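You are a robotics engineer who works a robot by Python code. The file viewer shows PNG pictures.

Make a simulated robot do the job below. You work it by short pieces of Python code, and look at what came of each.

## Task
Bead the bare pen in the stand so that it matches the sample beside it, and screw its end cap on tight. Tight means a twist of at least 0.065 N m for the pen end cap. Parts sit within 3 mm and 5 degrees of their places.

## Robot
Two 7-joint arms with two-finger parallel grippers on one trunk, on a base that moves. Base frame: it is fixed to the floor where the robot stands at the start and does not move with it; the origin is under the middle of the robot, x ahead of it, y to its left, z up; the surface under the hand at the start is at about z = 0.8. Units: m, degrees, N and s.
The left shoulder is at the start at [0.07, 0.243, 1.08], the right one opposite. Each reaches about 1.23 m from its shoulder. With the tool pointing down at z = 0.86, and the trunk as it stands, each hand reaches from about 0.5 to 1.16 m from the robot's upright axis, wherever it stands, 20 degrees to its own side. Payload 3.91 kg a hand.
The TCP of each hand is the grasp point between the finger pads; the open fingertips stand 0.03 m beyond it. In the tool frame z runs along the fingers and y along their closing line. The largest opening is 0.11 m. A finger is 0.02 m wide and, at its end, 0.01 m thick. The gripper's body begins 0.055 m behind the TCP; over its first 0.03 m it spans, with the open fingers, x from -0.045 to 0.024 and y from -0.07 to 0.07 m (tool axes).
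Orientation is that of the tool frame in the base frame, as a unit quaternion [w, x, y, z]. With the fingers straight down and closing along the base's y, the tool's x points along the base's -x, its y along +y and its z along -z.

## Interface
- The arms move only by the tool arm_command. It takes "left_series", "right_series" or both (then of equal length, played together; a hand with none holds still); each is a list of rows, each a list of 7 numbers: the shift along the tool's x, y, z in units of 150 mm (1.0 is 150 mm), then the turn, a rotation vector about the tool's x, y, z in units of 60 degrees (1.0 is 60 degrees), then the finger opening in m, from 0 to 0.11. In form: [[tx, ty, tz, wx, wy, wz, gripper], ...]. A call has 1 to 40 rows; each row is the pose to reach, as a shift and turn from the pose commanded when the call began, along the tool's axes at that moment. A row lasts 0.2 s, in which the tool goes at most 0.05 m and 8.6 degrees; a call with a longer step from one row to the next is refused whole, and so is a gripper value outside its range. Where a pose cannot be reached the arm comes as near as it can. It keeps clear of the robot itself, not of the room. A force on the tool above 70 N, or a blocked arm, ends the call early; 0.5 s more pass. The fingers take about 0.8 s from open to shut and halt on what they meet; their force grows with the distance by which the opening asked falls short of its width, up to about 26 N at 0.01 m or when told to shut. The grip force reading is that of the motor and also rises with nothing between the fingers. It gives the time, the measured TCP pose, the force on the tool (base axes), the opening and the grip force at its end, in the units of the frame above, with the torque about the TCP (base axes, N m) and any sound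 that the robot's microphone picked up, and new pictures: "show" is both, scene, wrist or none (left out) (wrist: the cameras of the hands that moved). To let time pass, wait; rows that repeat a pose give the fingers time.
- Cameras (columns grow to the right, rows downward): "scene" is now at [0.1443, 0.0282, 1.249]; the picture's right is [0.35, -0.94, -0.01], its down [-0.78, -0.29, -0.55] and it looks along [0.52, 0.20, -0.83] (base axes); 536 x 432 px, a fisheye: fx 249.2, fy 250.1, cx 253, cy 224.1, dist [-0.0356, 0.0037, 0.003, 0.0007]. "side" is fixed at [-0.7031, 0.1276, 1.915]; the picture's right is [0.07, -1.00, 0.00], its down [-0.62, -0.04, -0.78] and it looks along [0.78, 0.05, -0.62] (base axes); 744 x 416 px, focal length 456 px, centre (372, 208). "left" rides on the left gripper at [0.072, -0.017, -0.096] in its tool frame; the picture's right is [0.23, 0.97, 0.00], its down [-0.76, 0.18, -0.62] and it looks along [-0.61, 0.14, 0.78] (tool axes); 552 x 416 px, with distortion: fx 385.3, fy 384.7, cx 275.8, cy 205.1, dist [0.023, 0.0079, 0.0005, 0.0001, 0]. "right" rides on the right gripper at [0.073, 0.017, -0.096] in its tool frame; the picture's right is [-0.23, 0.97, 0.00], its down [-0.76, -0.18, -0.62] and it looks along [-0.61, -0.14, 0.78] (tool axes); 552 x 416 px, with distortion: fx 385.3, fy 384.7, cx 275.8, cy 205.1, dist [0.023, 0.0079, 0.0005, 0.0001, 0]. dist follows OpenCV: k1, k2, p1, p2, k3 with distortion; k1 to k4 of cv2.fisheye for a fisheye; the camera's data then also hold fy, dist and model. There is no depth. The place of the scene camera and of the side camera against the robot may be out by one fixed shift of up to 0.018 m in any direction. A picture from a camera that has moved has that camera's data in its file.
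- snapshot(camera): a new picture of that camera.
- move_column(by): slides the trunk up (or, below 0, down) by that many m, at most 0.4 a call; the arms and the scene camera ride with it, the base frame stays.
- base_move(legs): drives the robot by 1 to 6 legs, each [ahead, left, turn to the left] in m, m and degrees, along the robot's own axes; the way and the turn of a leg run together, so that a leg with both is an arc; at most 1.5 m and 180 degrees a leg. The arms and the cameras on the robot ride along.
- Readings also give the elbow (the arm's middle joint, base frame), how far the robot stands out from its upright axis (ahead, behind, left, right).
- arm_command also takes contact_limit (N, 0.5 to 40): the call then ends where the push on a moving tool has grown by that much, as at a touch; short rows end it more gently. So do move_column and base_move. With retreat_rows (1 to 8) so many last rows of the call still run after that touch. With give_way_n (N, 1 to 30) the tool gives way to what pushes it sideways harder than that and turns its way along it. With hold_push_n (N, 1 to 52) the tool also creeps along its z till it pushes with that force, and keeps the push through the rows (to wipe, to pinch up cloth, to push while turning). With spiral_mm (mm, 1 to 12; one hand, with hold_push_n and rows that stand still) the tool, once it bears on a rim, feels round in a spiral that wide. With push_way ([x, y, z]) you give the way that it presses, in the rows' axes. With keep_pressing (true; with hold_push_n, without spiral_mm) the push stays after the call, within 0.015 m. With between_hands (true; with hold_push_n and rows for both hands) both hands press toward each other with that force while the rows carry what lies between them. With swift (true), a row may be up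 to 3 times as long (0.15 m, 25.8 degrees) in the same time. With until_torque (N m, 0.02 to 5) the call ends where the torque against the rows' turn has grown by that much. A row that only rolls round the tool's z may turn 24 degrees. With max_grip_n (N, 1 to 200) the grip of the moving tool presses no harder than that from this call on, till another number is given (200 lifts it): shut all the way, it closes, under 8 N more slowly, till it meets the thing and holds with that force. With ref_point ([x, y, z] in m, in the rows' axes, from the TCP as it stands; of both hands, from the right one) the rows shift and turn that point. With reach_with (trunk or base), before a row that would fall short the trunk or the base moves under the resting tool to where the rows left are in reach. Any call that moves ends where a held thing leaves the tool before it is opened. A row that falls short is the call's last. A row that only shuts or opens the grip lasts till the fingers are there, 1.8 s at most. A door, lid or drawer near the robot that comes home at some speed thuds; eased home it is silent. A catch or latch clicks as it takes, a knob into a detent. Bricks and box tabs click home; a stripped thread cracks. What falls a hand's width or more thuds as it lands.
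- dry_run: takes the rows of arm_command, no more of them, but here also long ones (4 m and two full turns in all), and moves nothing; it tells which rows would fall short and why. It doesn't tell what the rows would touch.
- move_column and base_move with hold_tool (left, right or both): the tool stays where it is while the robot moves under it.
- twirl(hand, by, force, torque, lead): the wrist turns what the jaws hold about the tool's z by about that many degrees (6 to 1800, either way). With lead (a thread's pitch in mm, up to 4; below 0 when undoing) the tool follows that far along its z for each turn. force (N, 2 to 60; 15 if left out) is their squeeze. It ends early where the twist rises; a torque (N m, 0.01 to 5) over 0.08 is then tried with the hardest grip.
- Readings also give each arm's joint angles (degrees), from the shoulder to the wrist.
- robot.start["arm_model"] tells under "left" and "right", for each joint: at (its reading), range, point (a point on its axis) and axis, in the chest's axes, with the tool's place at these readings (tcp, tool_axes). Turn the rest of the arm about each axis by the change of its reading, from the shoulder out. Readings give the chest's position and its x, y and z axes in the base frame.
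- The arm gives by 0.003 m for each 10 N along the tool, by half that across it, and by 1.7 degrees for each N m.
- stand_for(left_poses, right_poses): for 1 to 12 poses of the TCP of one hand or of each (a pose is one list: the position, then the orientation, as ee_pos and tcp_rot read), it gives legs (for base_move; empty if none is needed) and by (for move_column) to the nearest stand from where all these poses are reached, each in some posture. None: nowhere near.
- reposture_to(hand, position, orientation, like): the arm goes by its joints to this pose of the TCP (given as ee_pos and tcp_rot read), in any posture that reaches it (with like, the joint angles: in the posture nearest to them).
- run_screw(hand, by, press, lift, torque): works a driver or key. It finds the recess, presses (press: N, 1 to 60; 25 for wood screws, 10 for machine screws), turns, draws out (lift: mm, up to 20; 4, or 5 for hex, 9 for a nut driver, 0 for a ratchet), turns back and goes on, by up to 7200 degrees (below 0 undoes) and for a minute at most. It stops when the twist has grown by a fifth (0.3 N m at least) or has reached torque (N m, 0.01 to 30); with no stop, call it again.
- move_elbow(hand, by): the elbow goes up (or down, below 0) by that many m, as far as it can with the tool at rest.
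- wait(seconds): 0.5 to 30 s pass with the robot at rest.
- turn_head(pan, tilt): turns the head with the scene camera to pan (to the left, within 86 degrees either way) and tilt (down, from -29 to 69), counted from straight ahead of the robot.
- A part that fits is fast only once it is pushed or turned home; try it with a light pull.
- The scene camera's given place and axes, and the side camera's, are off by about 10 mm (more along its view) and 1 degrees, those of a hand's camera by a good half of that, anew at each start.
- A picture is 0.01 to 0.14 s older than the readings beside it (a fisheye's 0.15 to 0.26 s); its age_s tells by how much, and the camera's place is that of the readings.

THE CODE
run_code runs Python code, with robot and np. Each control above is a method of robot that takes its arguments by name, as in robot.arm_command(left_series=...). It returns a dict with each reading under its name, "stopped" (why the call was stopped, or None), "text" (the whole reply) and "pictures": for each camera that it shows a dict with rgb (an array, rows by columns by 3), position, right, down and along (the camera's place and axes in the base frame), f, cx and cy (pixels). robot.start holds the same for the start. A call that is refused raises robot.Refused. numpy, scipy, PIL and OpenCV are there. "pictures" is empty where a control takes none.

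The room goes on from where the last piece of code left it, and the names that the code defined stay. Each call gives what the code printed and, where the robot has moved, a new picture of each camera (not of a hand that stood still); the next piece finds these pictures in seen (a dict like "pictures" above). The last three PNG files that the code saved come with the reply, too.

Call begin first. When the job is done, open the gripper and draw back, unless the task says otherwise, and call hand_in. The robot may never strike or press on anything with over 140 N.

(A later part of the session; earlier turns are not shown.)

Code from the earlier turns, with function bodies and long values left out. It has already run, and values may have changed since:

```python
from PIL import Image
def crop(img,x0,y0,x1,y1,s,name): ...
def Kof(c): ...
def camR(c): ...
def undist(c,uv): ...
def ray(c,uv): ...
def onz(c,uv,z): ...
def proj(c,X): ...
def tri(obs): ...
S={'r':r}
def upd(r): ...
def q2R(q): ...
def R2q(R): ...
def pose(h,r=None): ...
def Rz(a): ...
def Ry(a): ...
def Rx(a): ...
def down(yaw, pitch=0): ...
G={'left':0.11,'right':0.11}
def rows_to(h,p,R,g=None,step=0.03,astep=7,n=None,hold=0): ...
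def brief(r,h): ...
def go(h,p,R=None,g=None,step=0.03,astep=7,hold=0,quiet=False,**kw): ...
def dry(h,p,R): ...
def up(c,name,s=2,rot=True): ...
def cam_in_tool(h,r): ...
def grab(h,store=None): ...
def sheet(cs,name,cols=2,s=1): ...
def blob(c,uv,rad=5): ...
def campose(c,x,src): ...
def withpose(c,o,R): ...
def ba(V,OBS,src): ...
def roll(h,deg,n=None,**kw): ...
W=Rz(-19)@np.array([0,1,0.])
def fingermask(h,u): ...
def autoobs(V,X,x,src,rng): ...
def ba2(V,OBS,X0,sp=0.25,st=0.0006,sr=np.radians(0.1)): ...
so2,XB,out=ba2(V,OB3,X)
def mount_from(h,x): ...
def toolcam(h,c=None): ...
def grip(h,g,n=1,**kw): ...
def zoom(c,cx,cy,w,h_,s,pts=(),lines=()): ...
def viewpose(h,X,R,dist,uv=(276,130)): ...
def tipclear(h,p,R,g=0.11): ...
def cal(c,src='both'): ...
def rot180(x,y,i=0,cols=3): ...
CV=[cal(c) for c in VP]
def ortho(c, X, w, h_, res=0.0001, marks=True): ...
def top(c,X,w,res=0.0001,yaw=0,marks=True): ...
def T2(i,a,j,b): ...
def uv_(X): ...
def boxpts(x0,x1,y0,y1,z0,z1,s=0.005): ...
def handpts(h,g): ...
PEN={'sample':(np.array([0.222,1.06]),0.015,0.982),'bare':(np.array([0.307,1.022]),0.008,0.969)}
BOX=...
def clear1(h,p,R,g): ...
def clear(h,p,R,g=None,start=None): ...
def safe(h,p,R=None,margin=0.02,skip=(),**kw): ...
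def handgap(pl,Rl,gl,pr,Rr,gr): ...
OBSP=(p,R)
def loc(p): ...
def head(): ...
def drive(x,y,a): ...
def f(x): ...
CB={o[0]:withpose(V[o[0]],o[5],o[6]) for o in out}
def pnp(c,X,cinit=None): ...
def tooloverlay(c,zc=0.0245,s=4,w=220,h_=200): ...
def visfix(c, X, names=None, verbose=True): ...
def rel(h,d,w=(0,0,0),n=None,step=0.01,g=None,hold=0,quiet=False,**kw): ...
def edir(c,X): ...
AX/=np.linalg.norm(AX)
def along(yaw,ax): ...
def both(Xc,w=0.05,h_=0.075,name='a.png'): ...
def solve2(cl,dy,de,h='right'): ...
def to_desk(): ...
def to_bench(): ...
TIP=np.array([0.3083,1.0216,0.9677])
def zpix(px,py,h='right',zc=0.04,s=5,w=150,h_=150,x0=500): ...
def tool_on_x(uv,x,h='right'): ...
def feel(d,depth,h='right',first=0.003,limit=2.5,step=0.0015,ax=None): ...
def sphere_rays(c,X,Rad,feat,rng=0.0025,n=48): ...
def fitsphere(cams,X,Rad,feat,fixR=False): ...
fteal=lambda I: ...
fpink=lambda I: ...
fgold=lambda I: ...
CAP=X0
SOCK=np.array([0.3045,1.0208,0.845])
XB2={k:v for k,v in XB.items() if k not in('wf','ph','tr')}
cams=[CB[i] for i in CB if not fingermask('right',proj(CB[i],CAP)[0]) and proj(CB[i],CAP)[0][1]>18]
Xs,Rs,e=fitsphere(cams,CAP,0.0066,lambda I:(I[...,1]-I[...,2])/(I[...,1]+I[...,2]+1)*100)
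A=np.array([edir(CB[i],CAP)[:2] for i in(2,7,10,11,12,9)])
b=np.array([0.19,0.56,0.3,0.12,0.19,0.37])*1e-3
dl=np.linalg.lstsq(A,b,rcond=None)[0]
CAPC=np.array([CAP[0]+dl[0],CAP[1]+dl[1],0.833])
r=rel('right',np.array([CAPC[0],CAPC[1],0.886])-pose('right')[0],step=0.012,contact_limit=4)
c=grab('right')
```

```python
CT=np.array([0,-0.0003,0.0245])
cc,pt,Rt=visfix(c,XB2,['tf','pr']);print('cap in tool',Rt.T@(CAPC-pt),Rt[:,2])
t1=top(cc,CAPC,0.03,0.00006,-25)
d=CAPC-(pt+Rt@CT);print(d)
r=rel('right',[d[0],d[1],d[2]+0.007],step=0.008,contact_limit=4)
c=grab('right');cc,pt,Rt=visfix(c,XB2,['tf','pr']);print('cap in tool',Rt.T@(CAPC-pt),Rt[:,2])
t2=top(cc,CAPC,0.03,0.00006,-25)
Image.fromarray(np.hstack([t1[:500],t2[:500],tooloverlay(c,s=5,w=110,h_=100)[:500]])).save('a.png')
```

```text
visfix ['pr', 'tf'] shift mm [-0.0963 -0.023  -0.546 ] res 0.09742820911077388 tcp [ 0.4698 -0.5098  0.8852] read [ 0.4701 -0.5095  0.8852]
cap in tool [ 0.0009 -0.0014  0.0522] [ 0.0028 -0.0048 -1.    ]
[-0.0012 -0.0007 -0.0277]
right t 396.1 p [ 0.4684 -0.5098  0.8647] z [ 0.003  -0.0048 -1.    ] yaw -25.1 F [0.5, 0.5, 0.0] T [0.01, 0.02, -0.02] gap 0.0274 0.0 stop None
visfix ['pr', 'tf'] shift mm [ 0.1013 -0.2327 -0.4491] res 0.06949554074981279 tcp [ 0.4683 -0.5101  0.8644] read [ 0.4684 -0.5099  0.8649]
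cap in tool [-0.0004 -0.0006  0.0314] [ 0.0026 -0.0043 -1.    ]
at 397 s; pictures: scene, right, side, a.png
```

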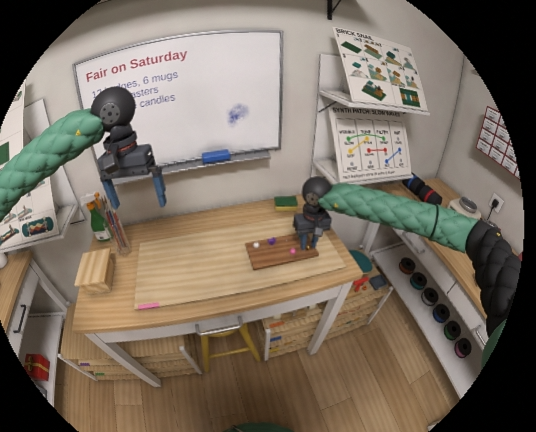

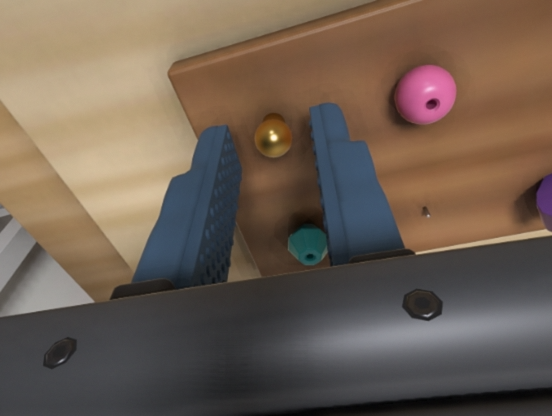

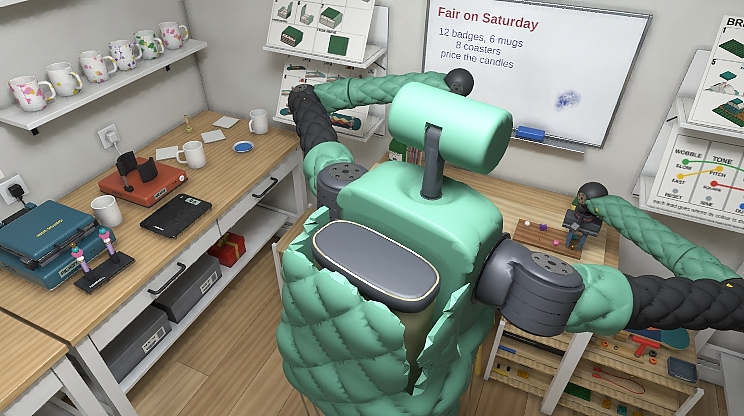

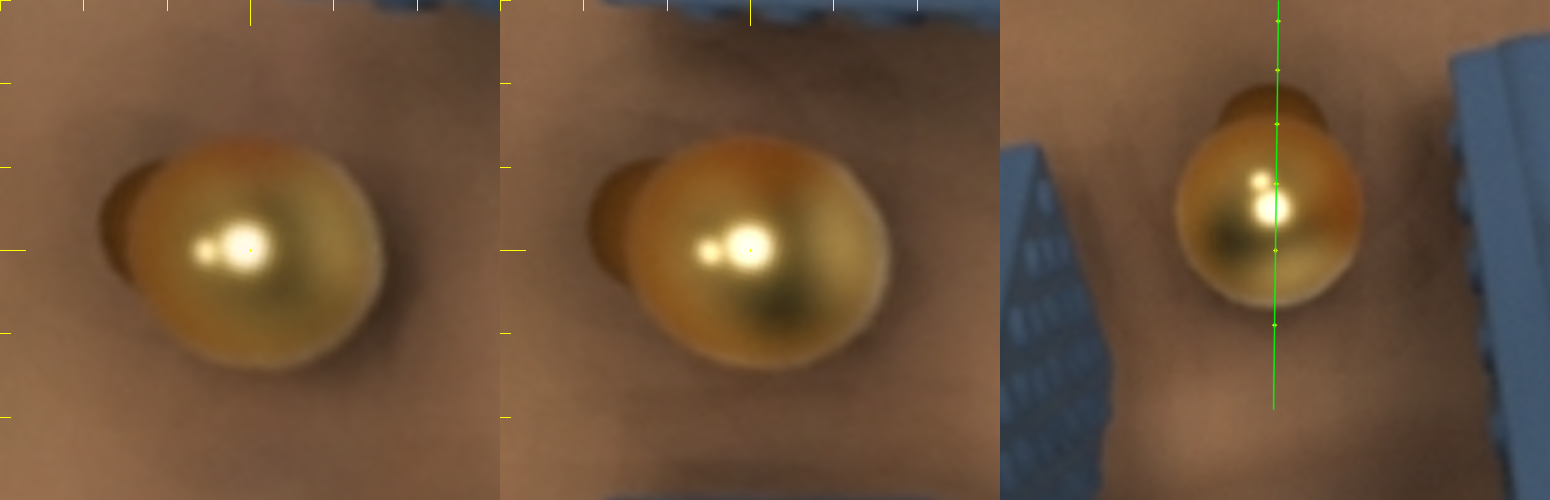

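```python
CAPC=CAPC+Rz(-25)@np.array([0.0002,-0.0001,0.0004])
d=CAPC-(pt+Rt@CT);print(d)
r=rel('right',[d[0]*0.8,d[1]*0.8,d[2]],step=0.004,contact_limit=4)
c=grab('right');cc,pt,Rt=visfix(c,XB2,['tf','pr']);print('cap in tool',Rt.T@(CAPC-pt),Rt[:,2])
Image.fromarray(tooloverlay(c,s=5,w=110,h_=100)).save('a.png')
```

```text
[ 0.0004 -0.0006 -0.0065]
right t 397.4 p [ 0.4681 -0.509   0.8591] z [ 0.003  -0.0048 -1.    ] yaw -25.1 F [0.7, -0.2, -0.1] T [-0.03, 0.02, -0.01] gap 0.0274 0.0 stop None
visfix ['pr', 'tf'] shift mm [-0.4267 -0.3731 -1.4781] res 0.13104242952283585 tcp [ 0.4683 -0.5099  0.8576] read [ 0.468  -0.509   0.8593]
cap in tool [-0.0007 -0.0008  0.0242] [ 0.0023 -0.0045 -1.    ]
at 398 s; pictures: scene, right, side, a.png
```

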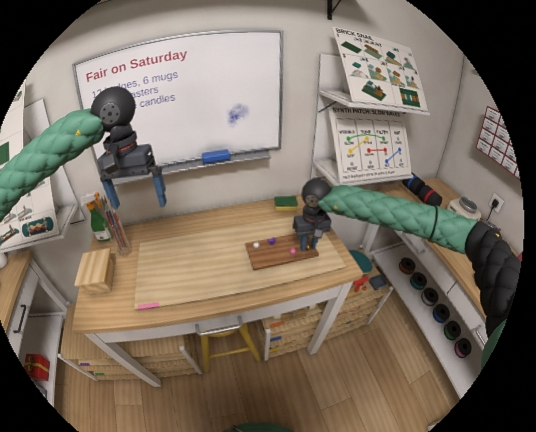

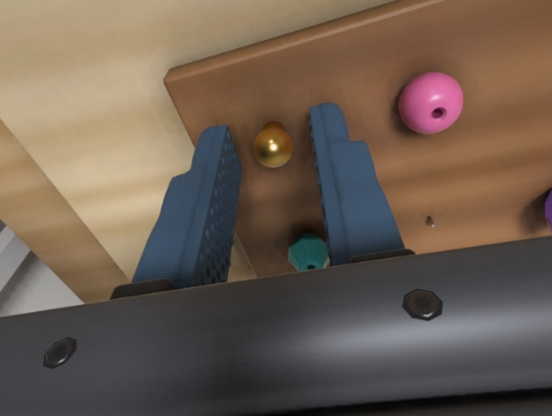

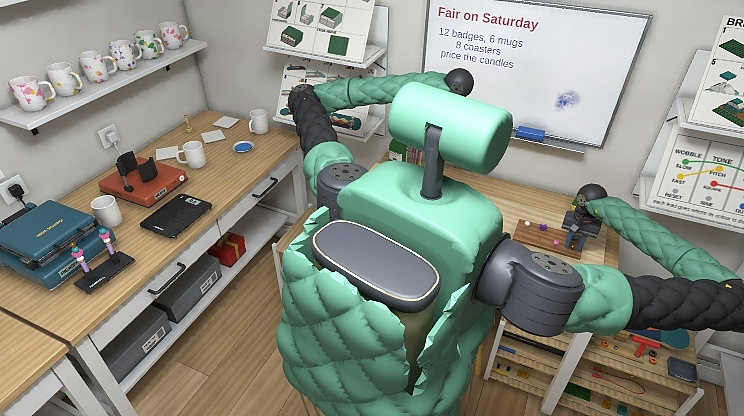

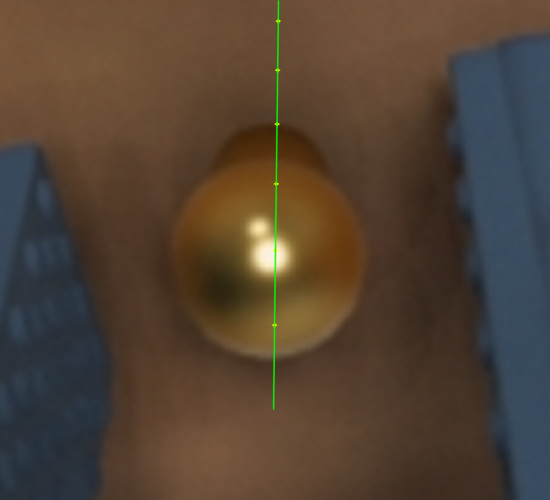

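```python
for k in range(3):
    e=Rt.T@(CAPC-pt)-CT
    if np.hypot(e[0],e[1])<0.00035: break
    d=Rt@np.array([e[0],e[1],0])*0.8
    r=rel('right',d,hold=1,quiet=True)
    c=grab('right');cc,pt,Rt=visfix(c,XB2,['tf','pr']);print('cap in tool',Rt.T@(CAPC-pt),Rt[:,2])
Image.fromarray(tooloverlay(c,s=5,w=110,h_=100)).save('a.png')
```

```text
visfix ['pr', 'tf'] shift mm [ 0.9867  0.0423 -1.7521] res 0.4516484334937445 tcp [ 0.4691 -0.5108  0.8565] read [ 0.468  -0.5104  0.8585]
cap in tool [ 0.0003 -0.0004  0.0231] [ 0.0024 -0.0031 -1.    ]
at 399 s; pictures: scene, side, a.png
```

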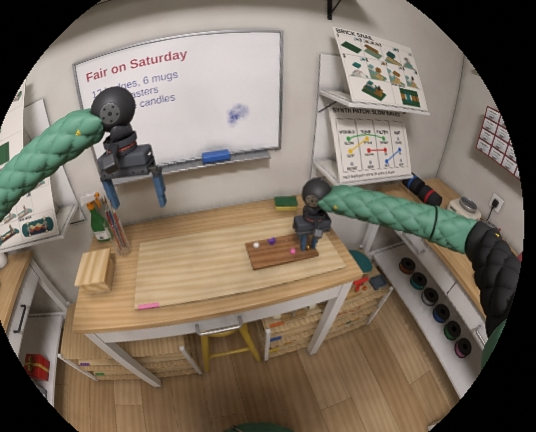

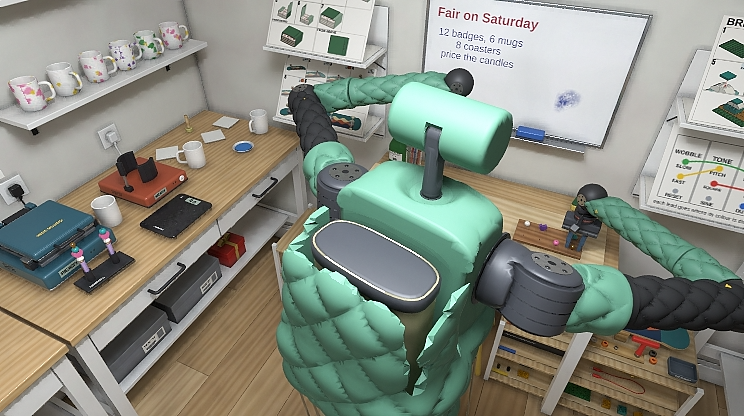

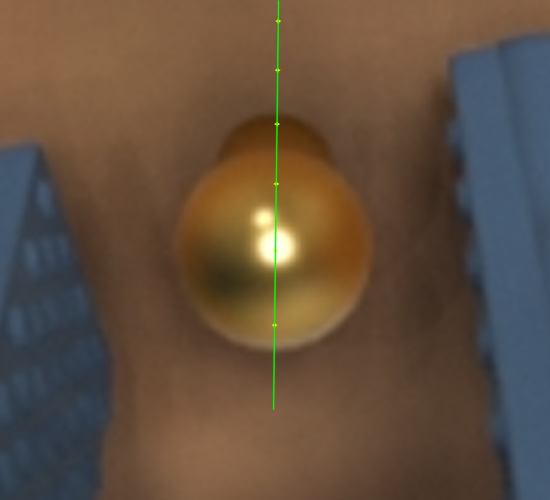

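```python
c0=c
r=grip('right',0.0,1,max_grip_n=14);brief(r,'right');c1=grab('right')
r=rel('right',[0,0,0.014],step=0.002,contact_limit=5)
if r['stopped'] is None: r=rel('right',[0,0,0.07],step=0.02)
c3=grab('right')
sheet([tooloverlay(c,s=6,w=90,h_=90) for c in(c0,c1,c3)],'a.png',cols=3)
```

```text
right t 400.2 p [ 0.4679 -0.5107  0.8586] z [ 0.0043  0.0011 -1.    ] yaw -25.0 F [0.0, 0.1, 0.1] T [-0.02, -0.01, 0.01] gap 0.0126 12.9 stop None
right t 402.4 p [ 0.4684 -0.5111  0.8732] z [ 0.0043  0.0011 -1.    ] yaw -25.0 F [1.1, 0.2, -0.3] T [0.02, 0.02, -0.01] gap 0.0126 13.3 stop None
right t 403.8 p [ 0.468  -0.5104  0.943 ] z [ 0.0043  0.0011 -1.    ] yaw -25.0 F [0.1, -0.3, -0.1] T [-0.02, 0.0, -0.02] gap 0.0126 13.2 stop None
at 404 s; pictures: scene, right, side, a.png
```

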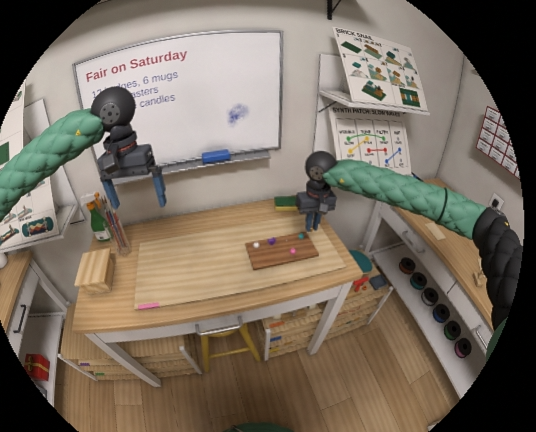

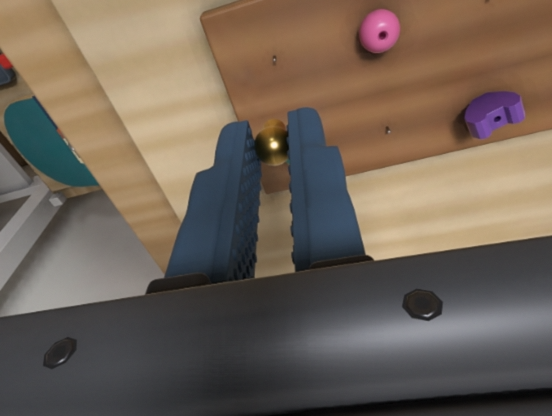

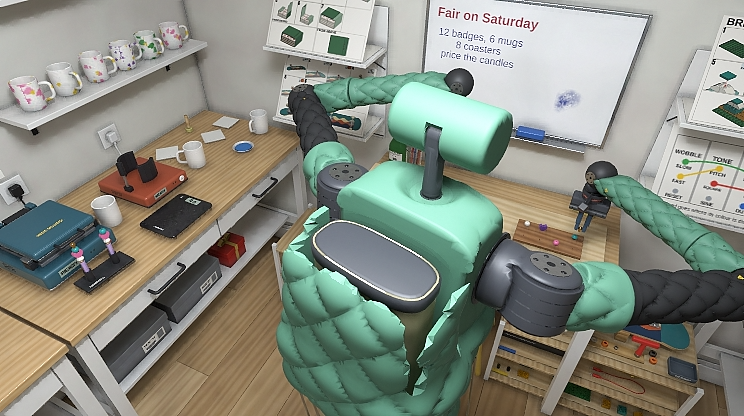

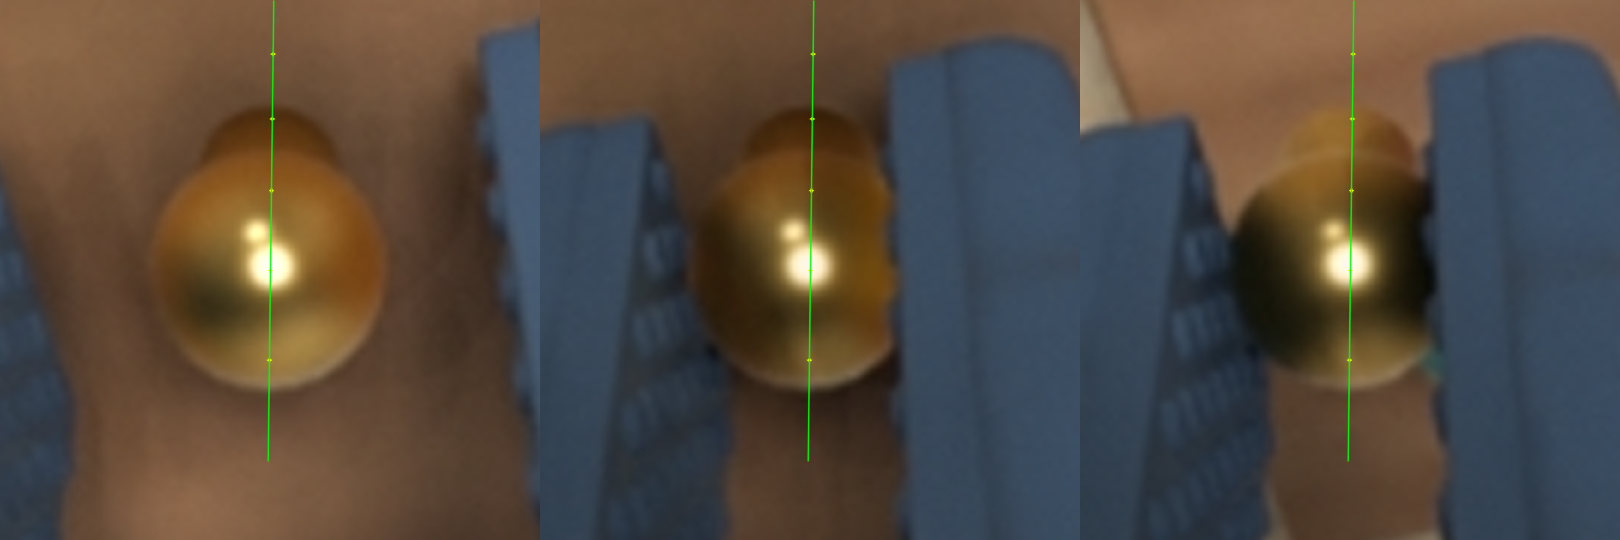

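```python
to_bench()
r=safe('left',OBSP[0]-0.06*W+[0,0,0.06],OBSP[1],quiet=True)
r=safe('left',OBSP[0],OBSP[1],margin=0.04)
Rb=along(-25.7,AX); BT=np.array([0.0,-0.0002,0.0375])
ph=TIP+AX*0.018-Rb@BT
r=safe('right',[0.33,1.04,1.15],Rb,quiet=True)
r=safe('right',ph+AX*0.04,Rb)
r=rel('right',ph-pose('right')[0],step=0.012,contact_limit=3)
cl,cr=both(TIP+[0,0,0.004])
Image.fromarray(ortho(cl,[0.308,1.0215,0.945],0.04,0.12,0.000125)).save('b.png')
```

```text
drive None [-0.0533, 0.0795, 0.3]
drive None [-0.0221, 0.2808, 68.2]
right t 414.6 p [0.4382 0.7354 1.1501] z [ 0.0015  0.0024 -1.    ] yaw 27.9 F [1.0, -0.1, 0.0] T [-0.01, -0.03, 0.03] gap 0.0126 12.7 stop None
left t 418.9 p [0.2534 0.9082 0.9964] z [ 0.3842  0.7227 -0.5745] yaw 61.8 F [-0.6, 0.5, 0.6] T [0.0, -0.02, -0.01] gap 0.1099 0.0 stop None
right t 423.6 p [0.31   1.0229 1.0646] z [-0.028  -0.0059 -0.9996] yaw -25.7 F [-0.1, -0.7, 0.5] T [-0.01, 0.0, 0.01] gap 0.0126 13.4 stop None
right t 425.6 p [0.3104 1.0223 1.0215] z [-0.028  -0.0059 -0.9996] yaw -25.7 F [0.6, 0.0, -0.6] T [-0.02, 0.01, -0.01] gap 0.0126 13.1 stop None
at 427 s; pictures: scene, right, left, side, a.png, b.png
```

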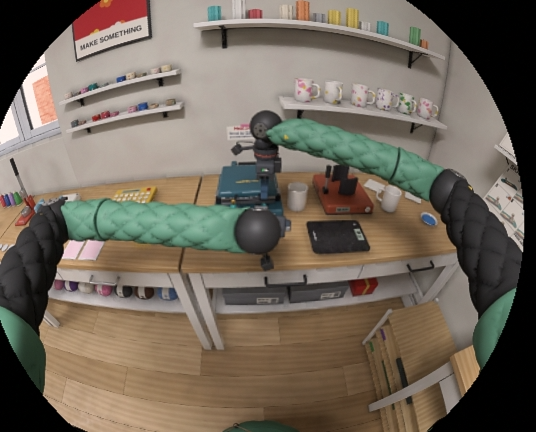

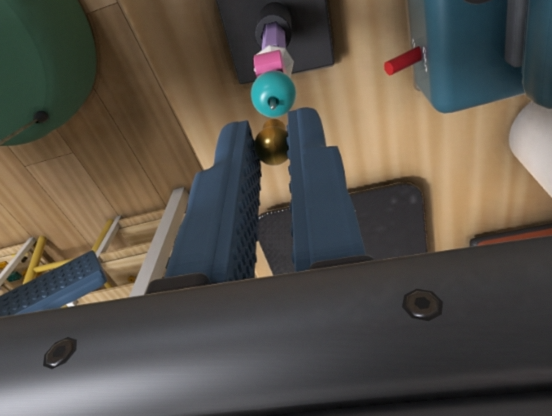

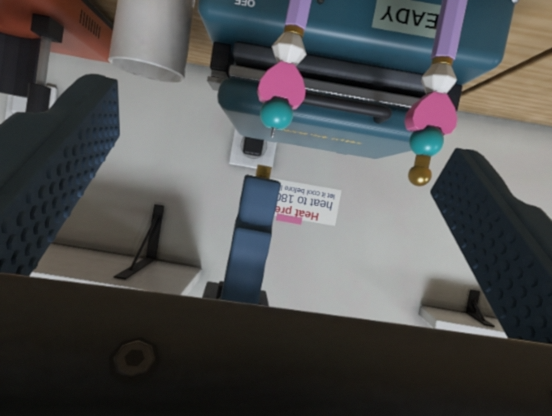

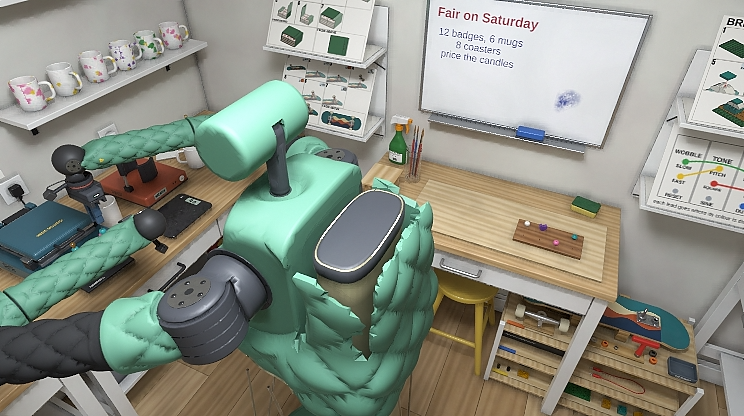

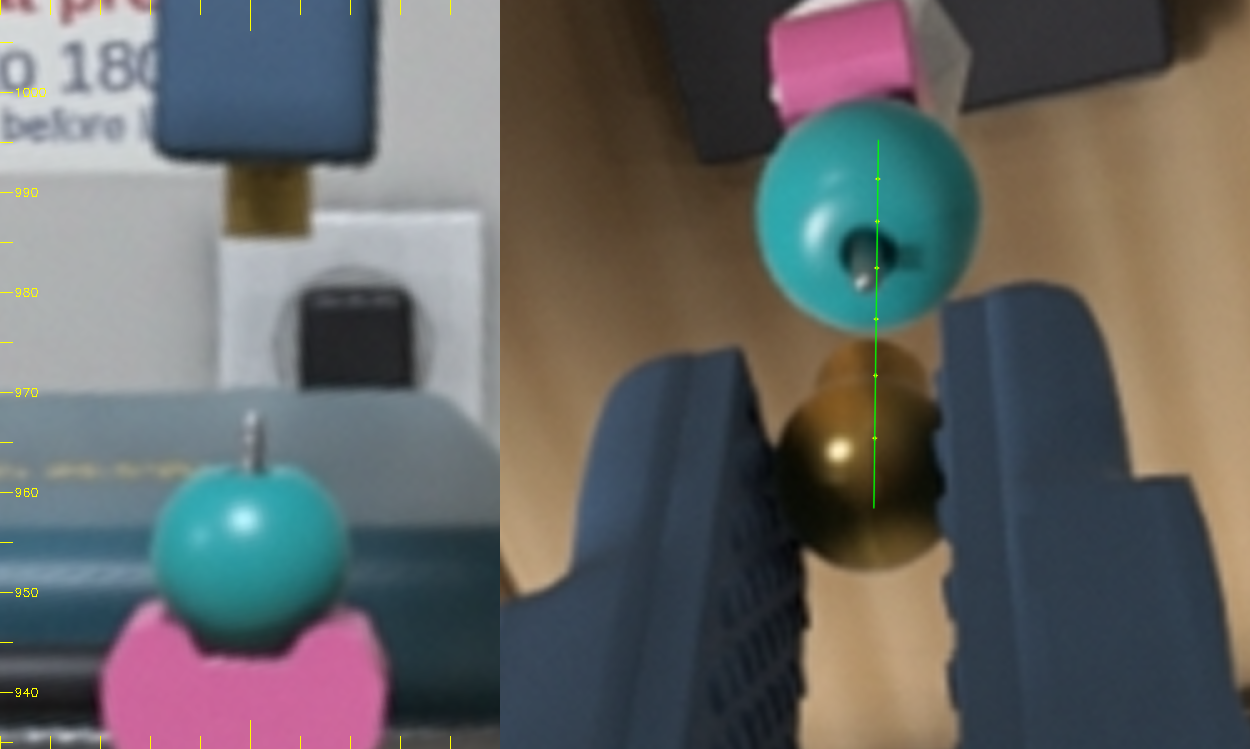

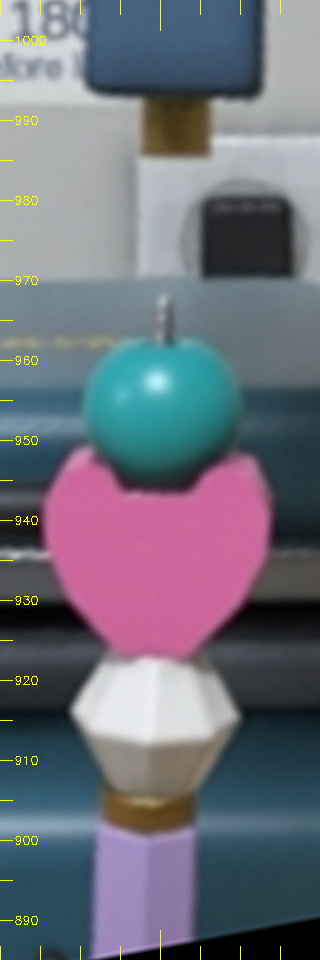

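```python
t=tool_on_x(zpix(864,283),0.00085);print(t,tool_on_x(zpix(873,375),0.0))
r=rel('right',solve2(cl,t[1]+0.0002,-0.00085)-AX*0.0143,contact_limit=3)
cl,cr=both(TIP+[0,0,0.0])
```

```text
[ 0.0009 -0.0008  0.0554] [ 0.     -0.0002  0.0401]
right t 427.7 p [0.3083 1.021  1.0075] z [-0.03   -0.0055 -0.9995] yaw -25.7 F [-0.3, -0.1, 0.4] T [-0.03, 0.01, -0.01] gap 0.0126 13.1 stop None
at 429 s; pictures: scene, right, side, a.png
```

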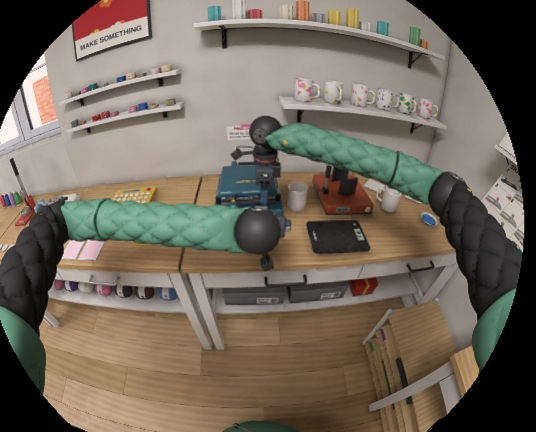

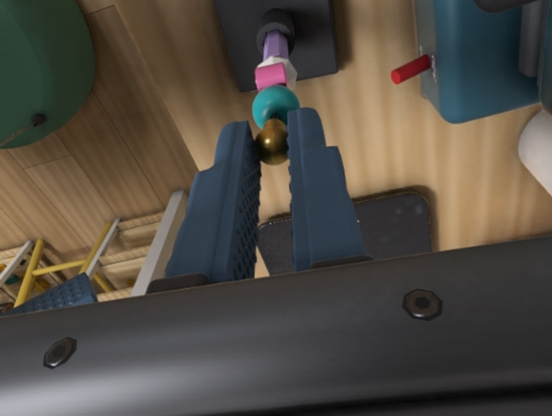

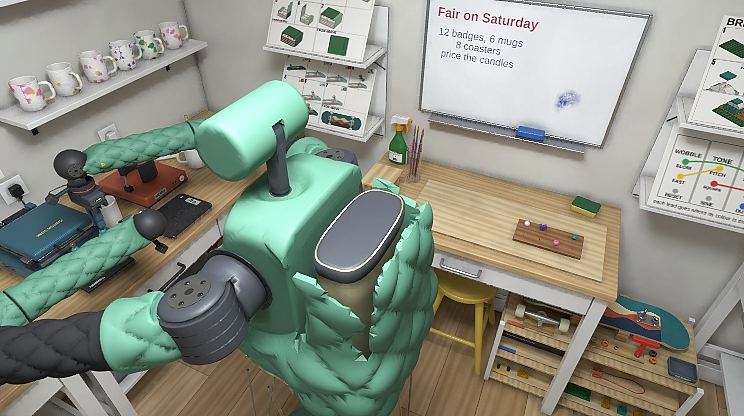

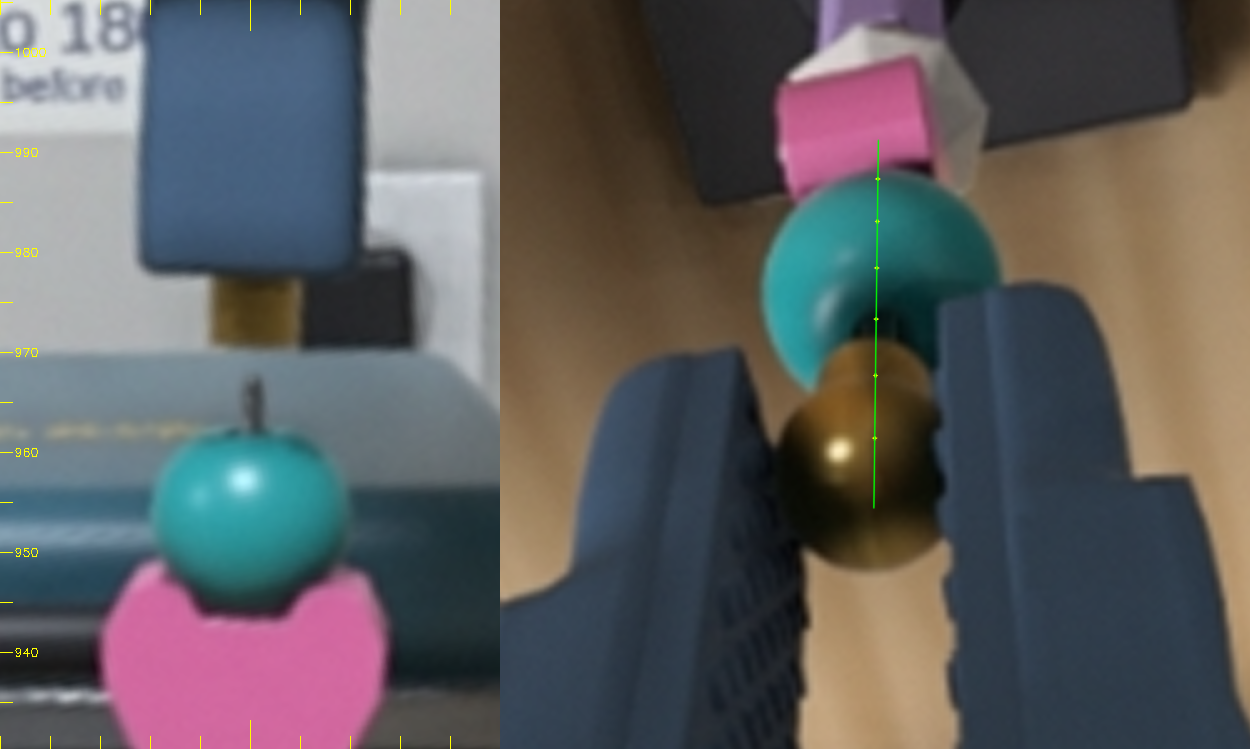

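```python
r=feel(solve2(cl,0.0002,0.0),0.007,first=0.0005,limit=2.0,step=0.0005)
print(r['text'][:300])
r=upd(robot.wait(seconds=1.5));print(r['right_mean force'])
cl,cr=both(TIP+[0,0,0.0]);brief(S['r'],'right')
```

```text
right t 431.8 p [0.3089 1.0219 1.0001] z [-0.03   -0.0055 -0.9995] yaw -25.7 F [-0.4, -0.1, 0.8] T [-0.02, 0.01, 0.0] gap 0.0126 13.3 stop None
clock: 431.8
left_ee_pos: [0.2527, 0.9077, 0.9974]
left_tcp_rot: [0.396, -0.458, 0.759, 0.24]
left_ft_force: [-0.3, 0.5, 0.2]
left_ft_torque: [-0.02, 0.0, -0.01]
left_finger_gap: 0.1099
left_finger_force: 0.0
left_joint angles: [77.1, 32.1, -93.7, 128.0, -160.7, 89.7, -88.5]
left_elbow: [-0.2814, 0.
[-0.32, -0.18, 1.53]
right t 434.4 p [0.3089 1.022  1.0001] z [-0.028  -0.0059 -0.9996] yaw -25.7 F [0.1, -0.2, 1.8] T [-0.01, 0.0, -0.01] gap 0.0126 13.2 stop None
at 434 s; pictures: scene, right, side, a.png
```

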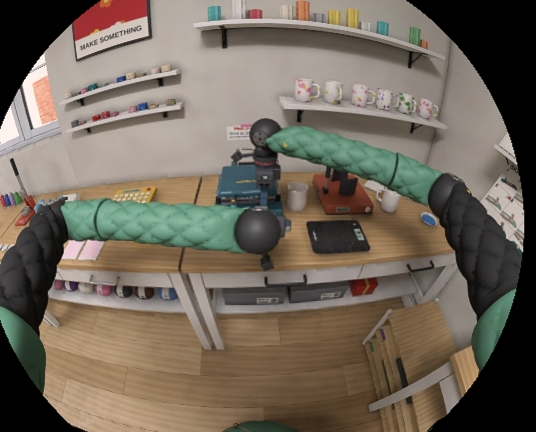

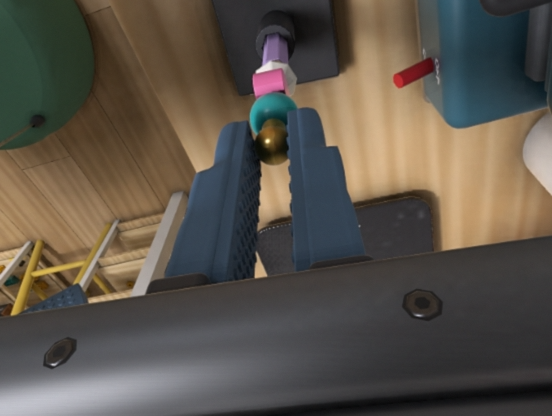

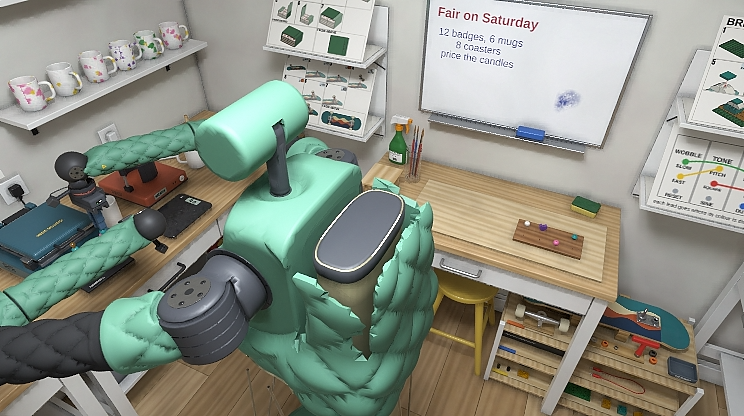

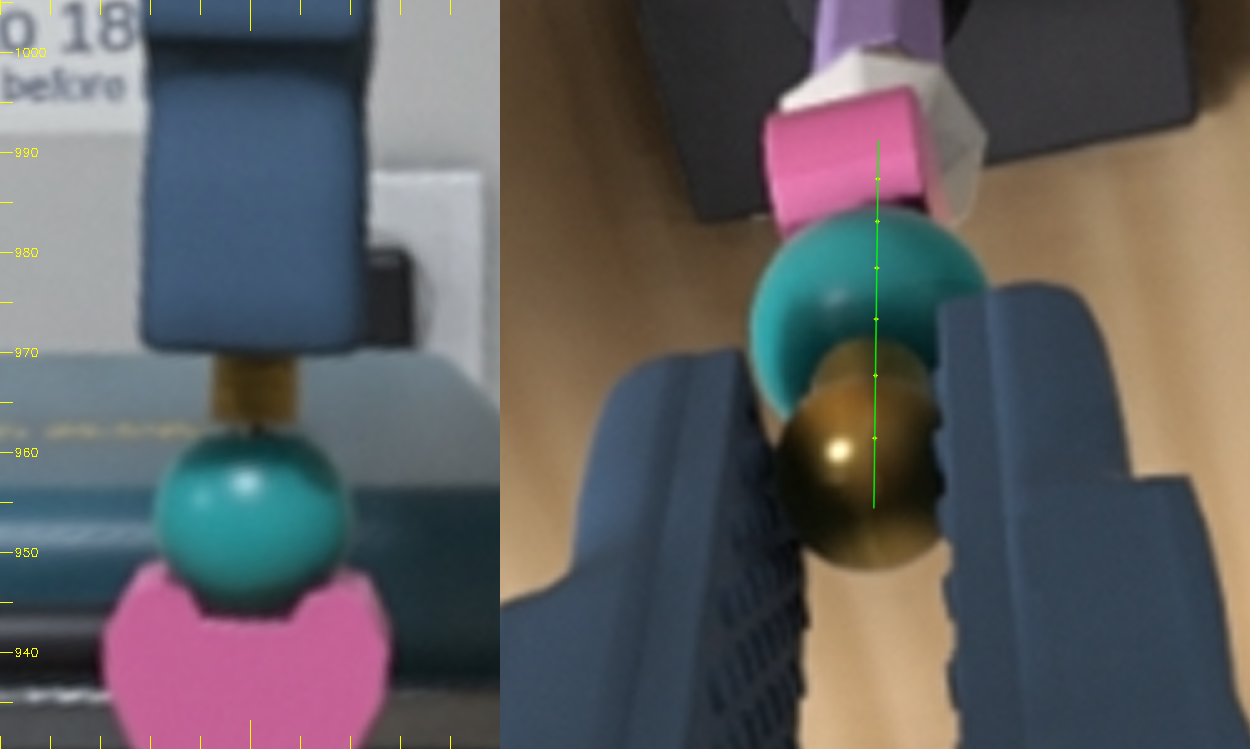

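```python
print(S['r']['right_joint angles'])
def turn(deg,stepdeg=8,hold=0,**kw):
    n=int(np.ceil(abs(deg)/stepdeg))
    rows=[[0,0,0,0,0,deg*(i+1)/n/60,G['right']] for i in range(n)];rows+=[rows[-1]]*hold
    d=robot.dry_run(right_series=rows)
    if 'every row is in reach' not in d['text']: raise RuntimeError(d['text'])
    r=upd(robot.arm_command(right_series=rows,**kw));brief(r,'right');print(r['right_joint angles'],[l for l in r['text'].split('\n') if not l.startswith(('left','right_','chest','head','stands','robot','trunk','clock'))]);return r
r=turn(170,hold_push_n=2.5,until_torque=0.05)
cl,cr=both(TIP+[0,0,0.0]);brief(S['r'],'right');print(S['r']['right_mean force'])
```

```text
[80.3, 28.5, -81.5, 94.7, -97.3, 93.3, -21.0]
right t 439.2 p [0.3086 1.0223 0.9996] z [-0.0291 -0.0062 -0.9996] yaw 164.7 F [-0.6, -0.5, 0.9] T [-0.05, 0.01, -0.02] gap 0.0127 13.7 stop None
[73.8, 27.2, -72.6, 94.7, -102.8, 99.3, 147.5] ["right joints allow a turn about the tool's z of: [30.0, -320.0]"]
right t 440.2 p [0.3092 1.0214 0.9998] z [-0.0291 -0.0062 -0.9996] yaw 164.8 F [-0.6, -0.5, 1.5] T [-0.04, 0.01, 0.0] gap 0.0127 13.0 stop None
[0.19, 0.05, 1.77]
at 440 s; pictures: scene, right, side, a.png
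```

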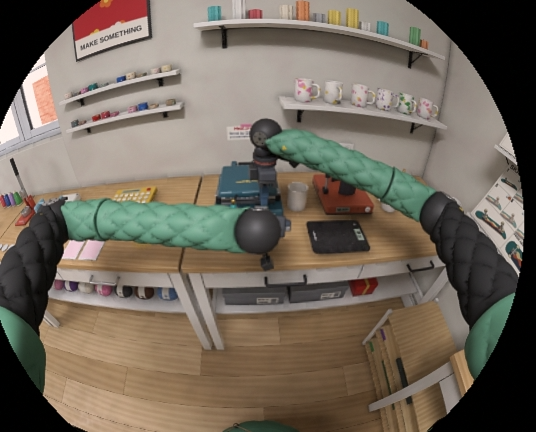

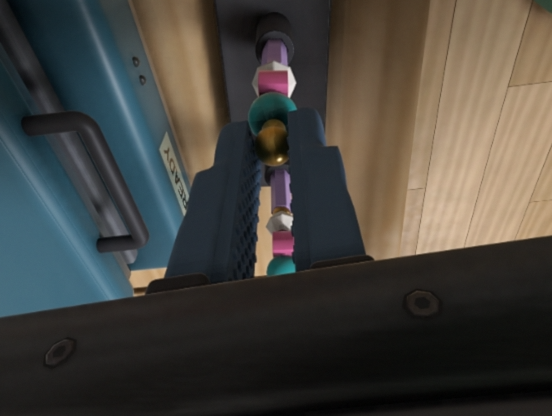

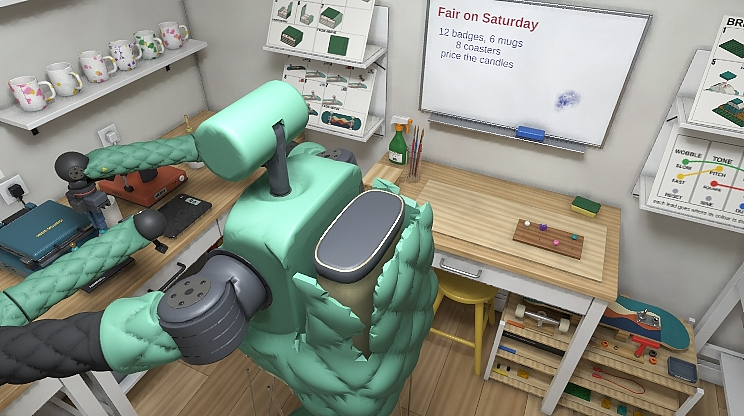

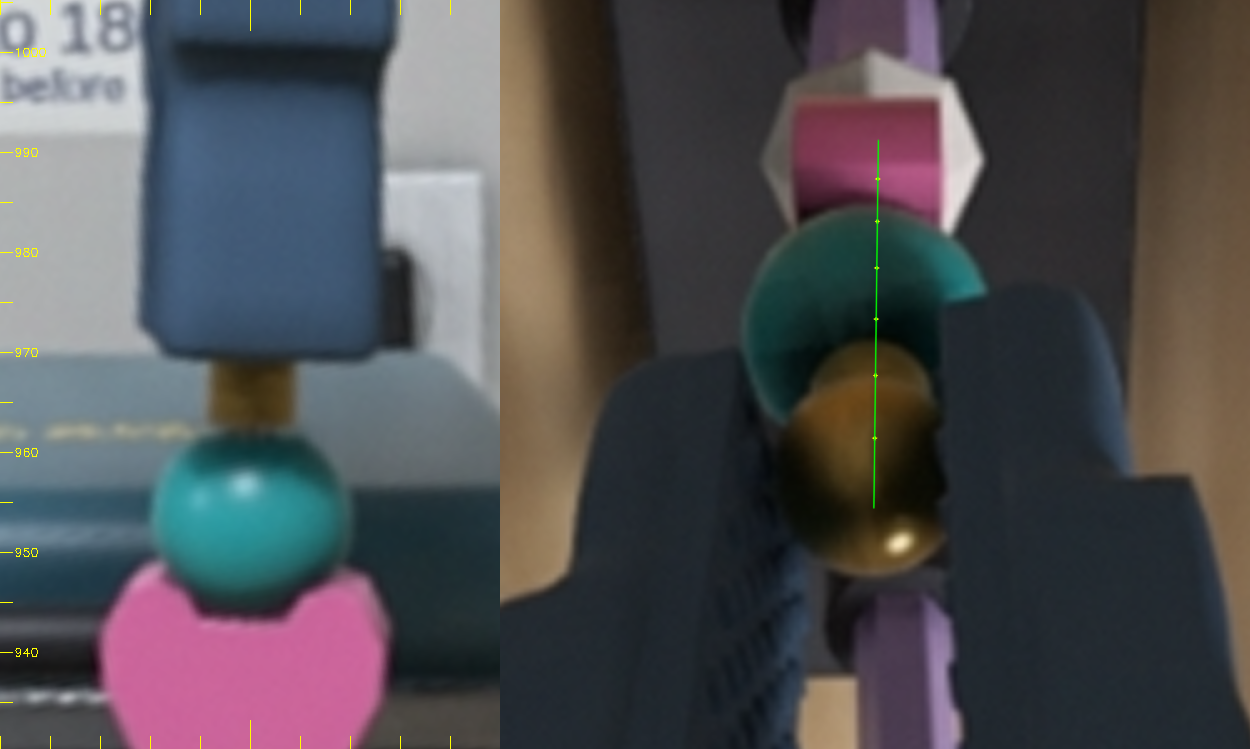

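```python
r=grip('right',0.028,2);brief(r,'right')
r=rel('right',AX*0.03,step=0.006,contact_limit=4)
cl=cal(grab('left'));cl_half=cl
sheet([ortho(cl,[0.308,1.0215,0.96],0.04,0.06,0.00008),ortho(cl,[0.222,1.06,0.96],0.04,0.06,0.00008)],'a.png',cols=2)
# socket's place from the earlier views
sheet([ortho(c,[0.3045,1.0208,0.84],0.05,0.09,0.00015) for c in(CV[4],CV[5],CV[6],cr)],'b.png',cols=4)
for c in(CV[4],CV[5],CV[6],cr): print(edir(c,SOCK))
```

```text
right t 440.9 p [0.3095 1.0216 0.9985] z [-0.0293 -0.0082 -0.9995] yaw 164.8 F [-0.5, -0.4, -0.7] T [0.02, 0.0, 0.02] gap 0.028 0.1 stop None
right t 442.5 p [0.3104 1.021  1.0283] z [-0.0291 -0.0062 -0.9996] yaw 164.8 F [-0.2, -0.1, 0.3] T [0.0, -0.04, 0.01] gap 0.028 0.2 stop None
[ 0.2477 -0.9688  0.    ]
[-0.1662 -0.9861  0.    ]
[ 0.9609 -0.277   0.    ]
[0.4259 0.9048 0.    ]
at 443 s; pictures: scene, right, side, a.png, b.png
```

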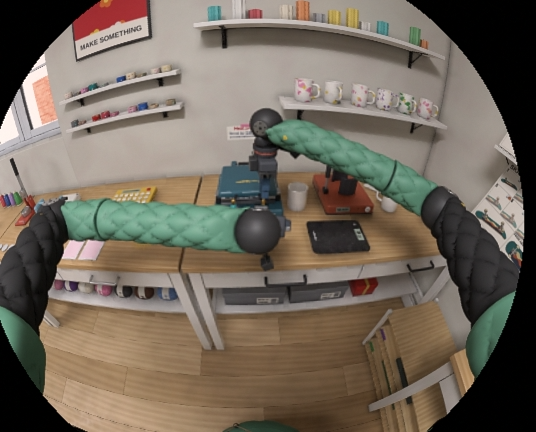

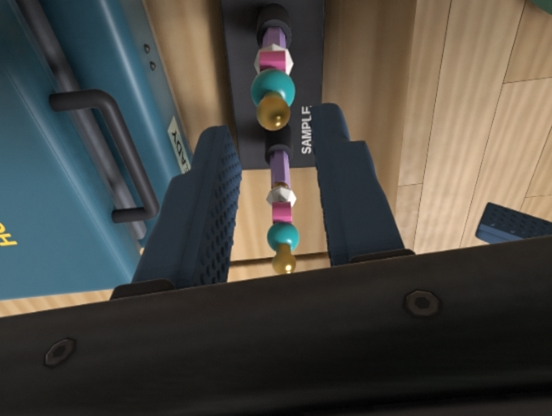

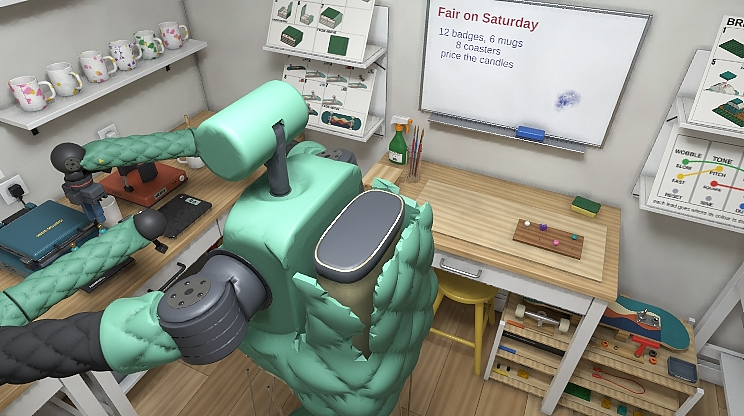

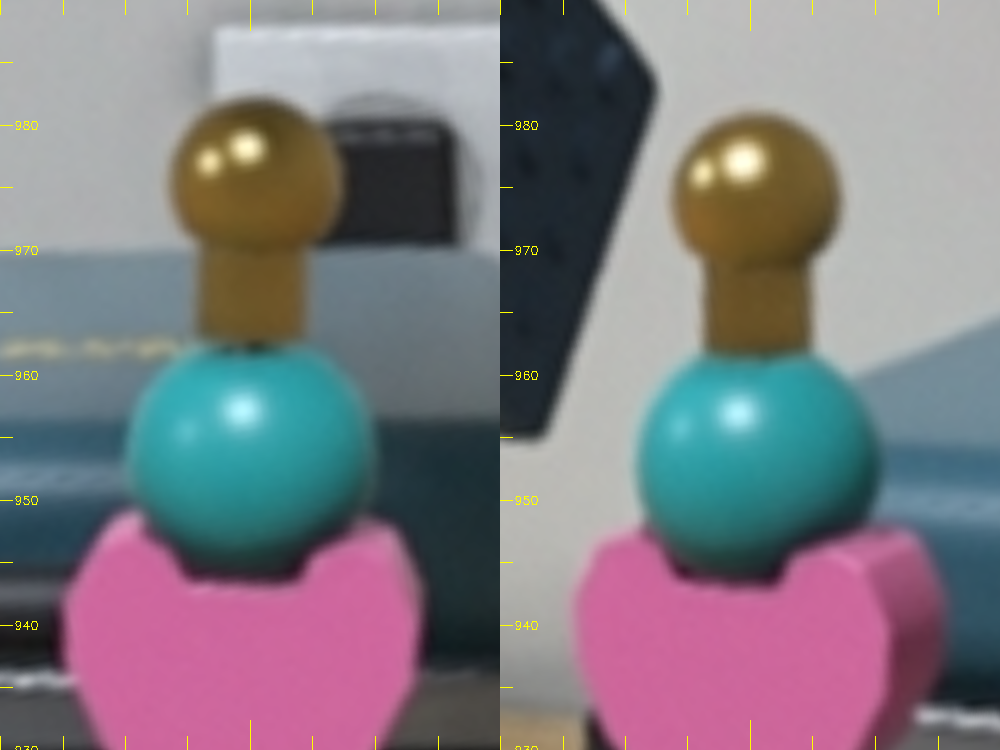

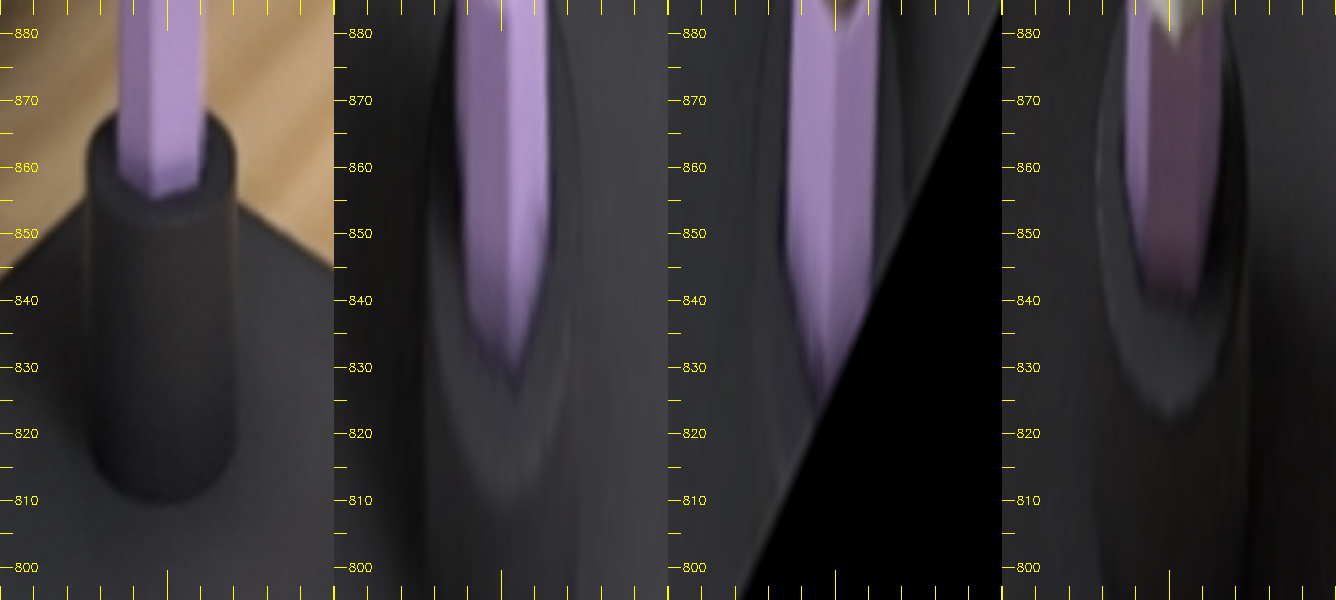

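```python
SOCK=np.array([0.3039,1.0213,0.849])
BOX['bench']=(-1.5,0.75,0.935,1.5,0.0,0.812)
PEN['bare']=(np.array([0.3065,1.0215]),0.011,0.983)
RH=down(68,50);pH=SOCK-RH[:,2]*0.019
pA=pH-RH[:,2]*0.02-0.045*np.array([np.cos(np.radians(68)),np.sin(np.radians(68)),0])+[0,0,0.005]
print(pH,pA,clear('left',pA,RH,0.11),clear('left',pH,RH,0.046,start=(pA,RH)))
p0,R0=pose('left');pr_,Rr_=pose('right')
print([round(handgap(p0+(pA-p0)*t,RH,0.11,pr_,Rr_,0.028),3) for t in(0,0.5,1)],handgap(pH,RH,0.046,pr_,Rr_,0.028))
r=grip('left',0.046,2)
r=safe('left',pA+[0,0,0.03]-0.02*W,RH,margin=0.02,step=0.02)
r=safe('left',pA,RH,margin=0.015,step=0.01,contact_limit=4)
c=grab('left');cL=cal(c);print(r['left_joint angles'],r['left_elbow'])
Image.fromarray(np.hstack([tooloverlay(c,s=3,w=240,h_=240,zc=0.03),ortho(cL,SOCK,0.06,0.072,0.0001)[:720]])).save('a.png')
```

```text
[0.2984 1.0078 0.8612] [0.2759 0.9519 0.8791] {'sample': 0.04, 'bare': 0.059, 'bench': 0.039} {'sample': 0.023, 'bare': 0.01, 'hot': 0.063, 'sw': 0.047, 'bench': 0.022}
[np.float64(0.067), np.float64(0.074), np.float64(0.08)] 0.053411181028860284
left t 446.3 p [0.2698 0.9326 0.9086] z [ 0.2882  0.7075 -0.6452] yaw 68.3 F [0.2, 0.4, 0.3] T [0.0, 0.0, -0.02] gap 0.0458 0.0 stop None
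left t 448.2 p [0.2756 0.9526 0.8791] z [ 0.2889  0.7115 -0.6405] yaw 68.2 F [0.5, 0.1, -0.5] T [-0.03, 0.0, -0.05] gap 0.0458 0.0 stop None
[71.0, 29.0, -96.8, 115.8, -163.2, 84.9, -85.1] [-0.2567, 0.9537, 1.0786]
at 449 s; pictures: scene, left, side, a.png
```

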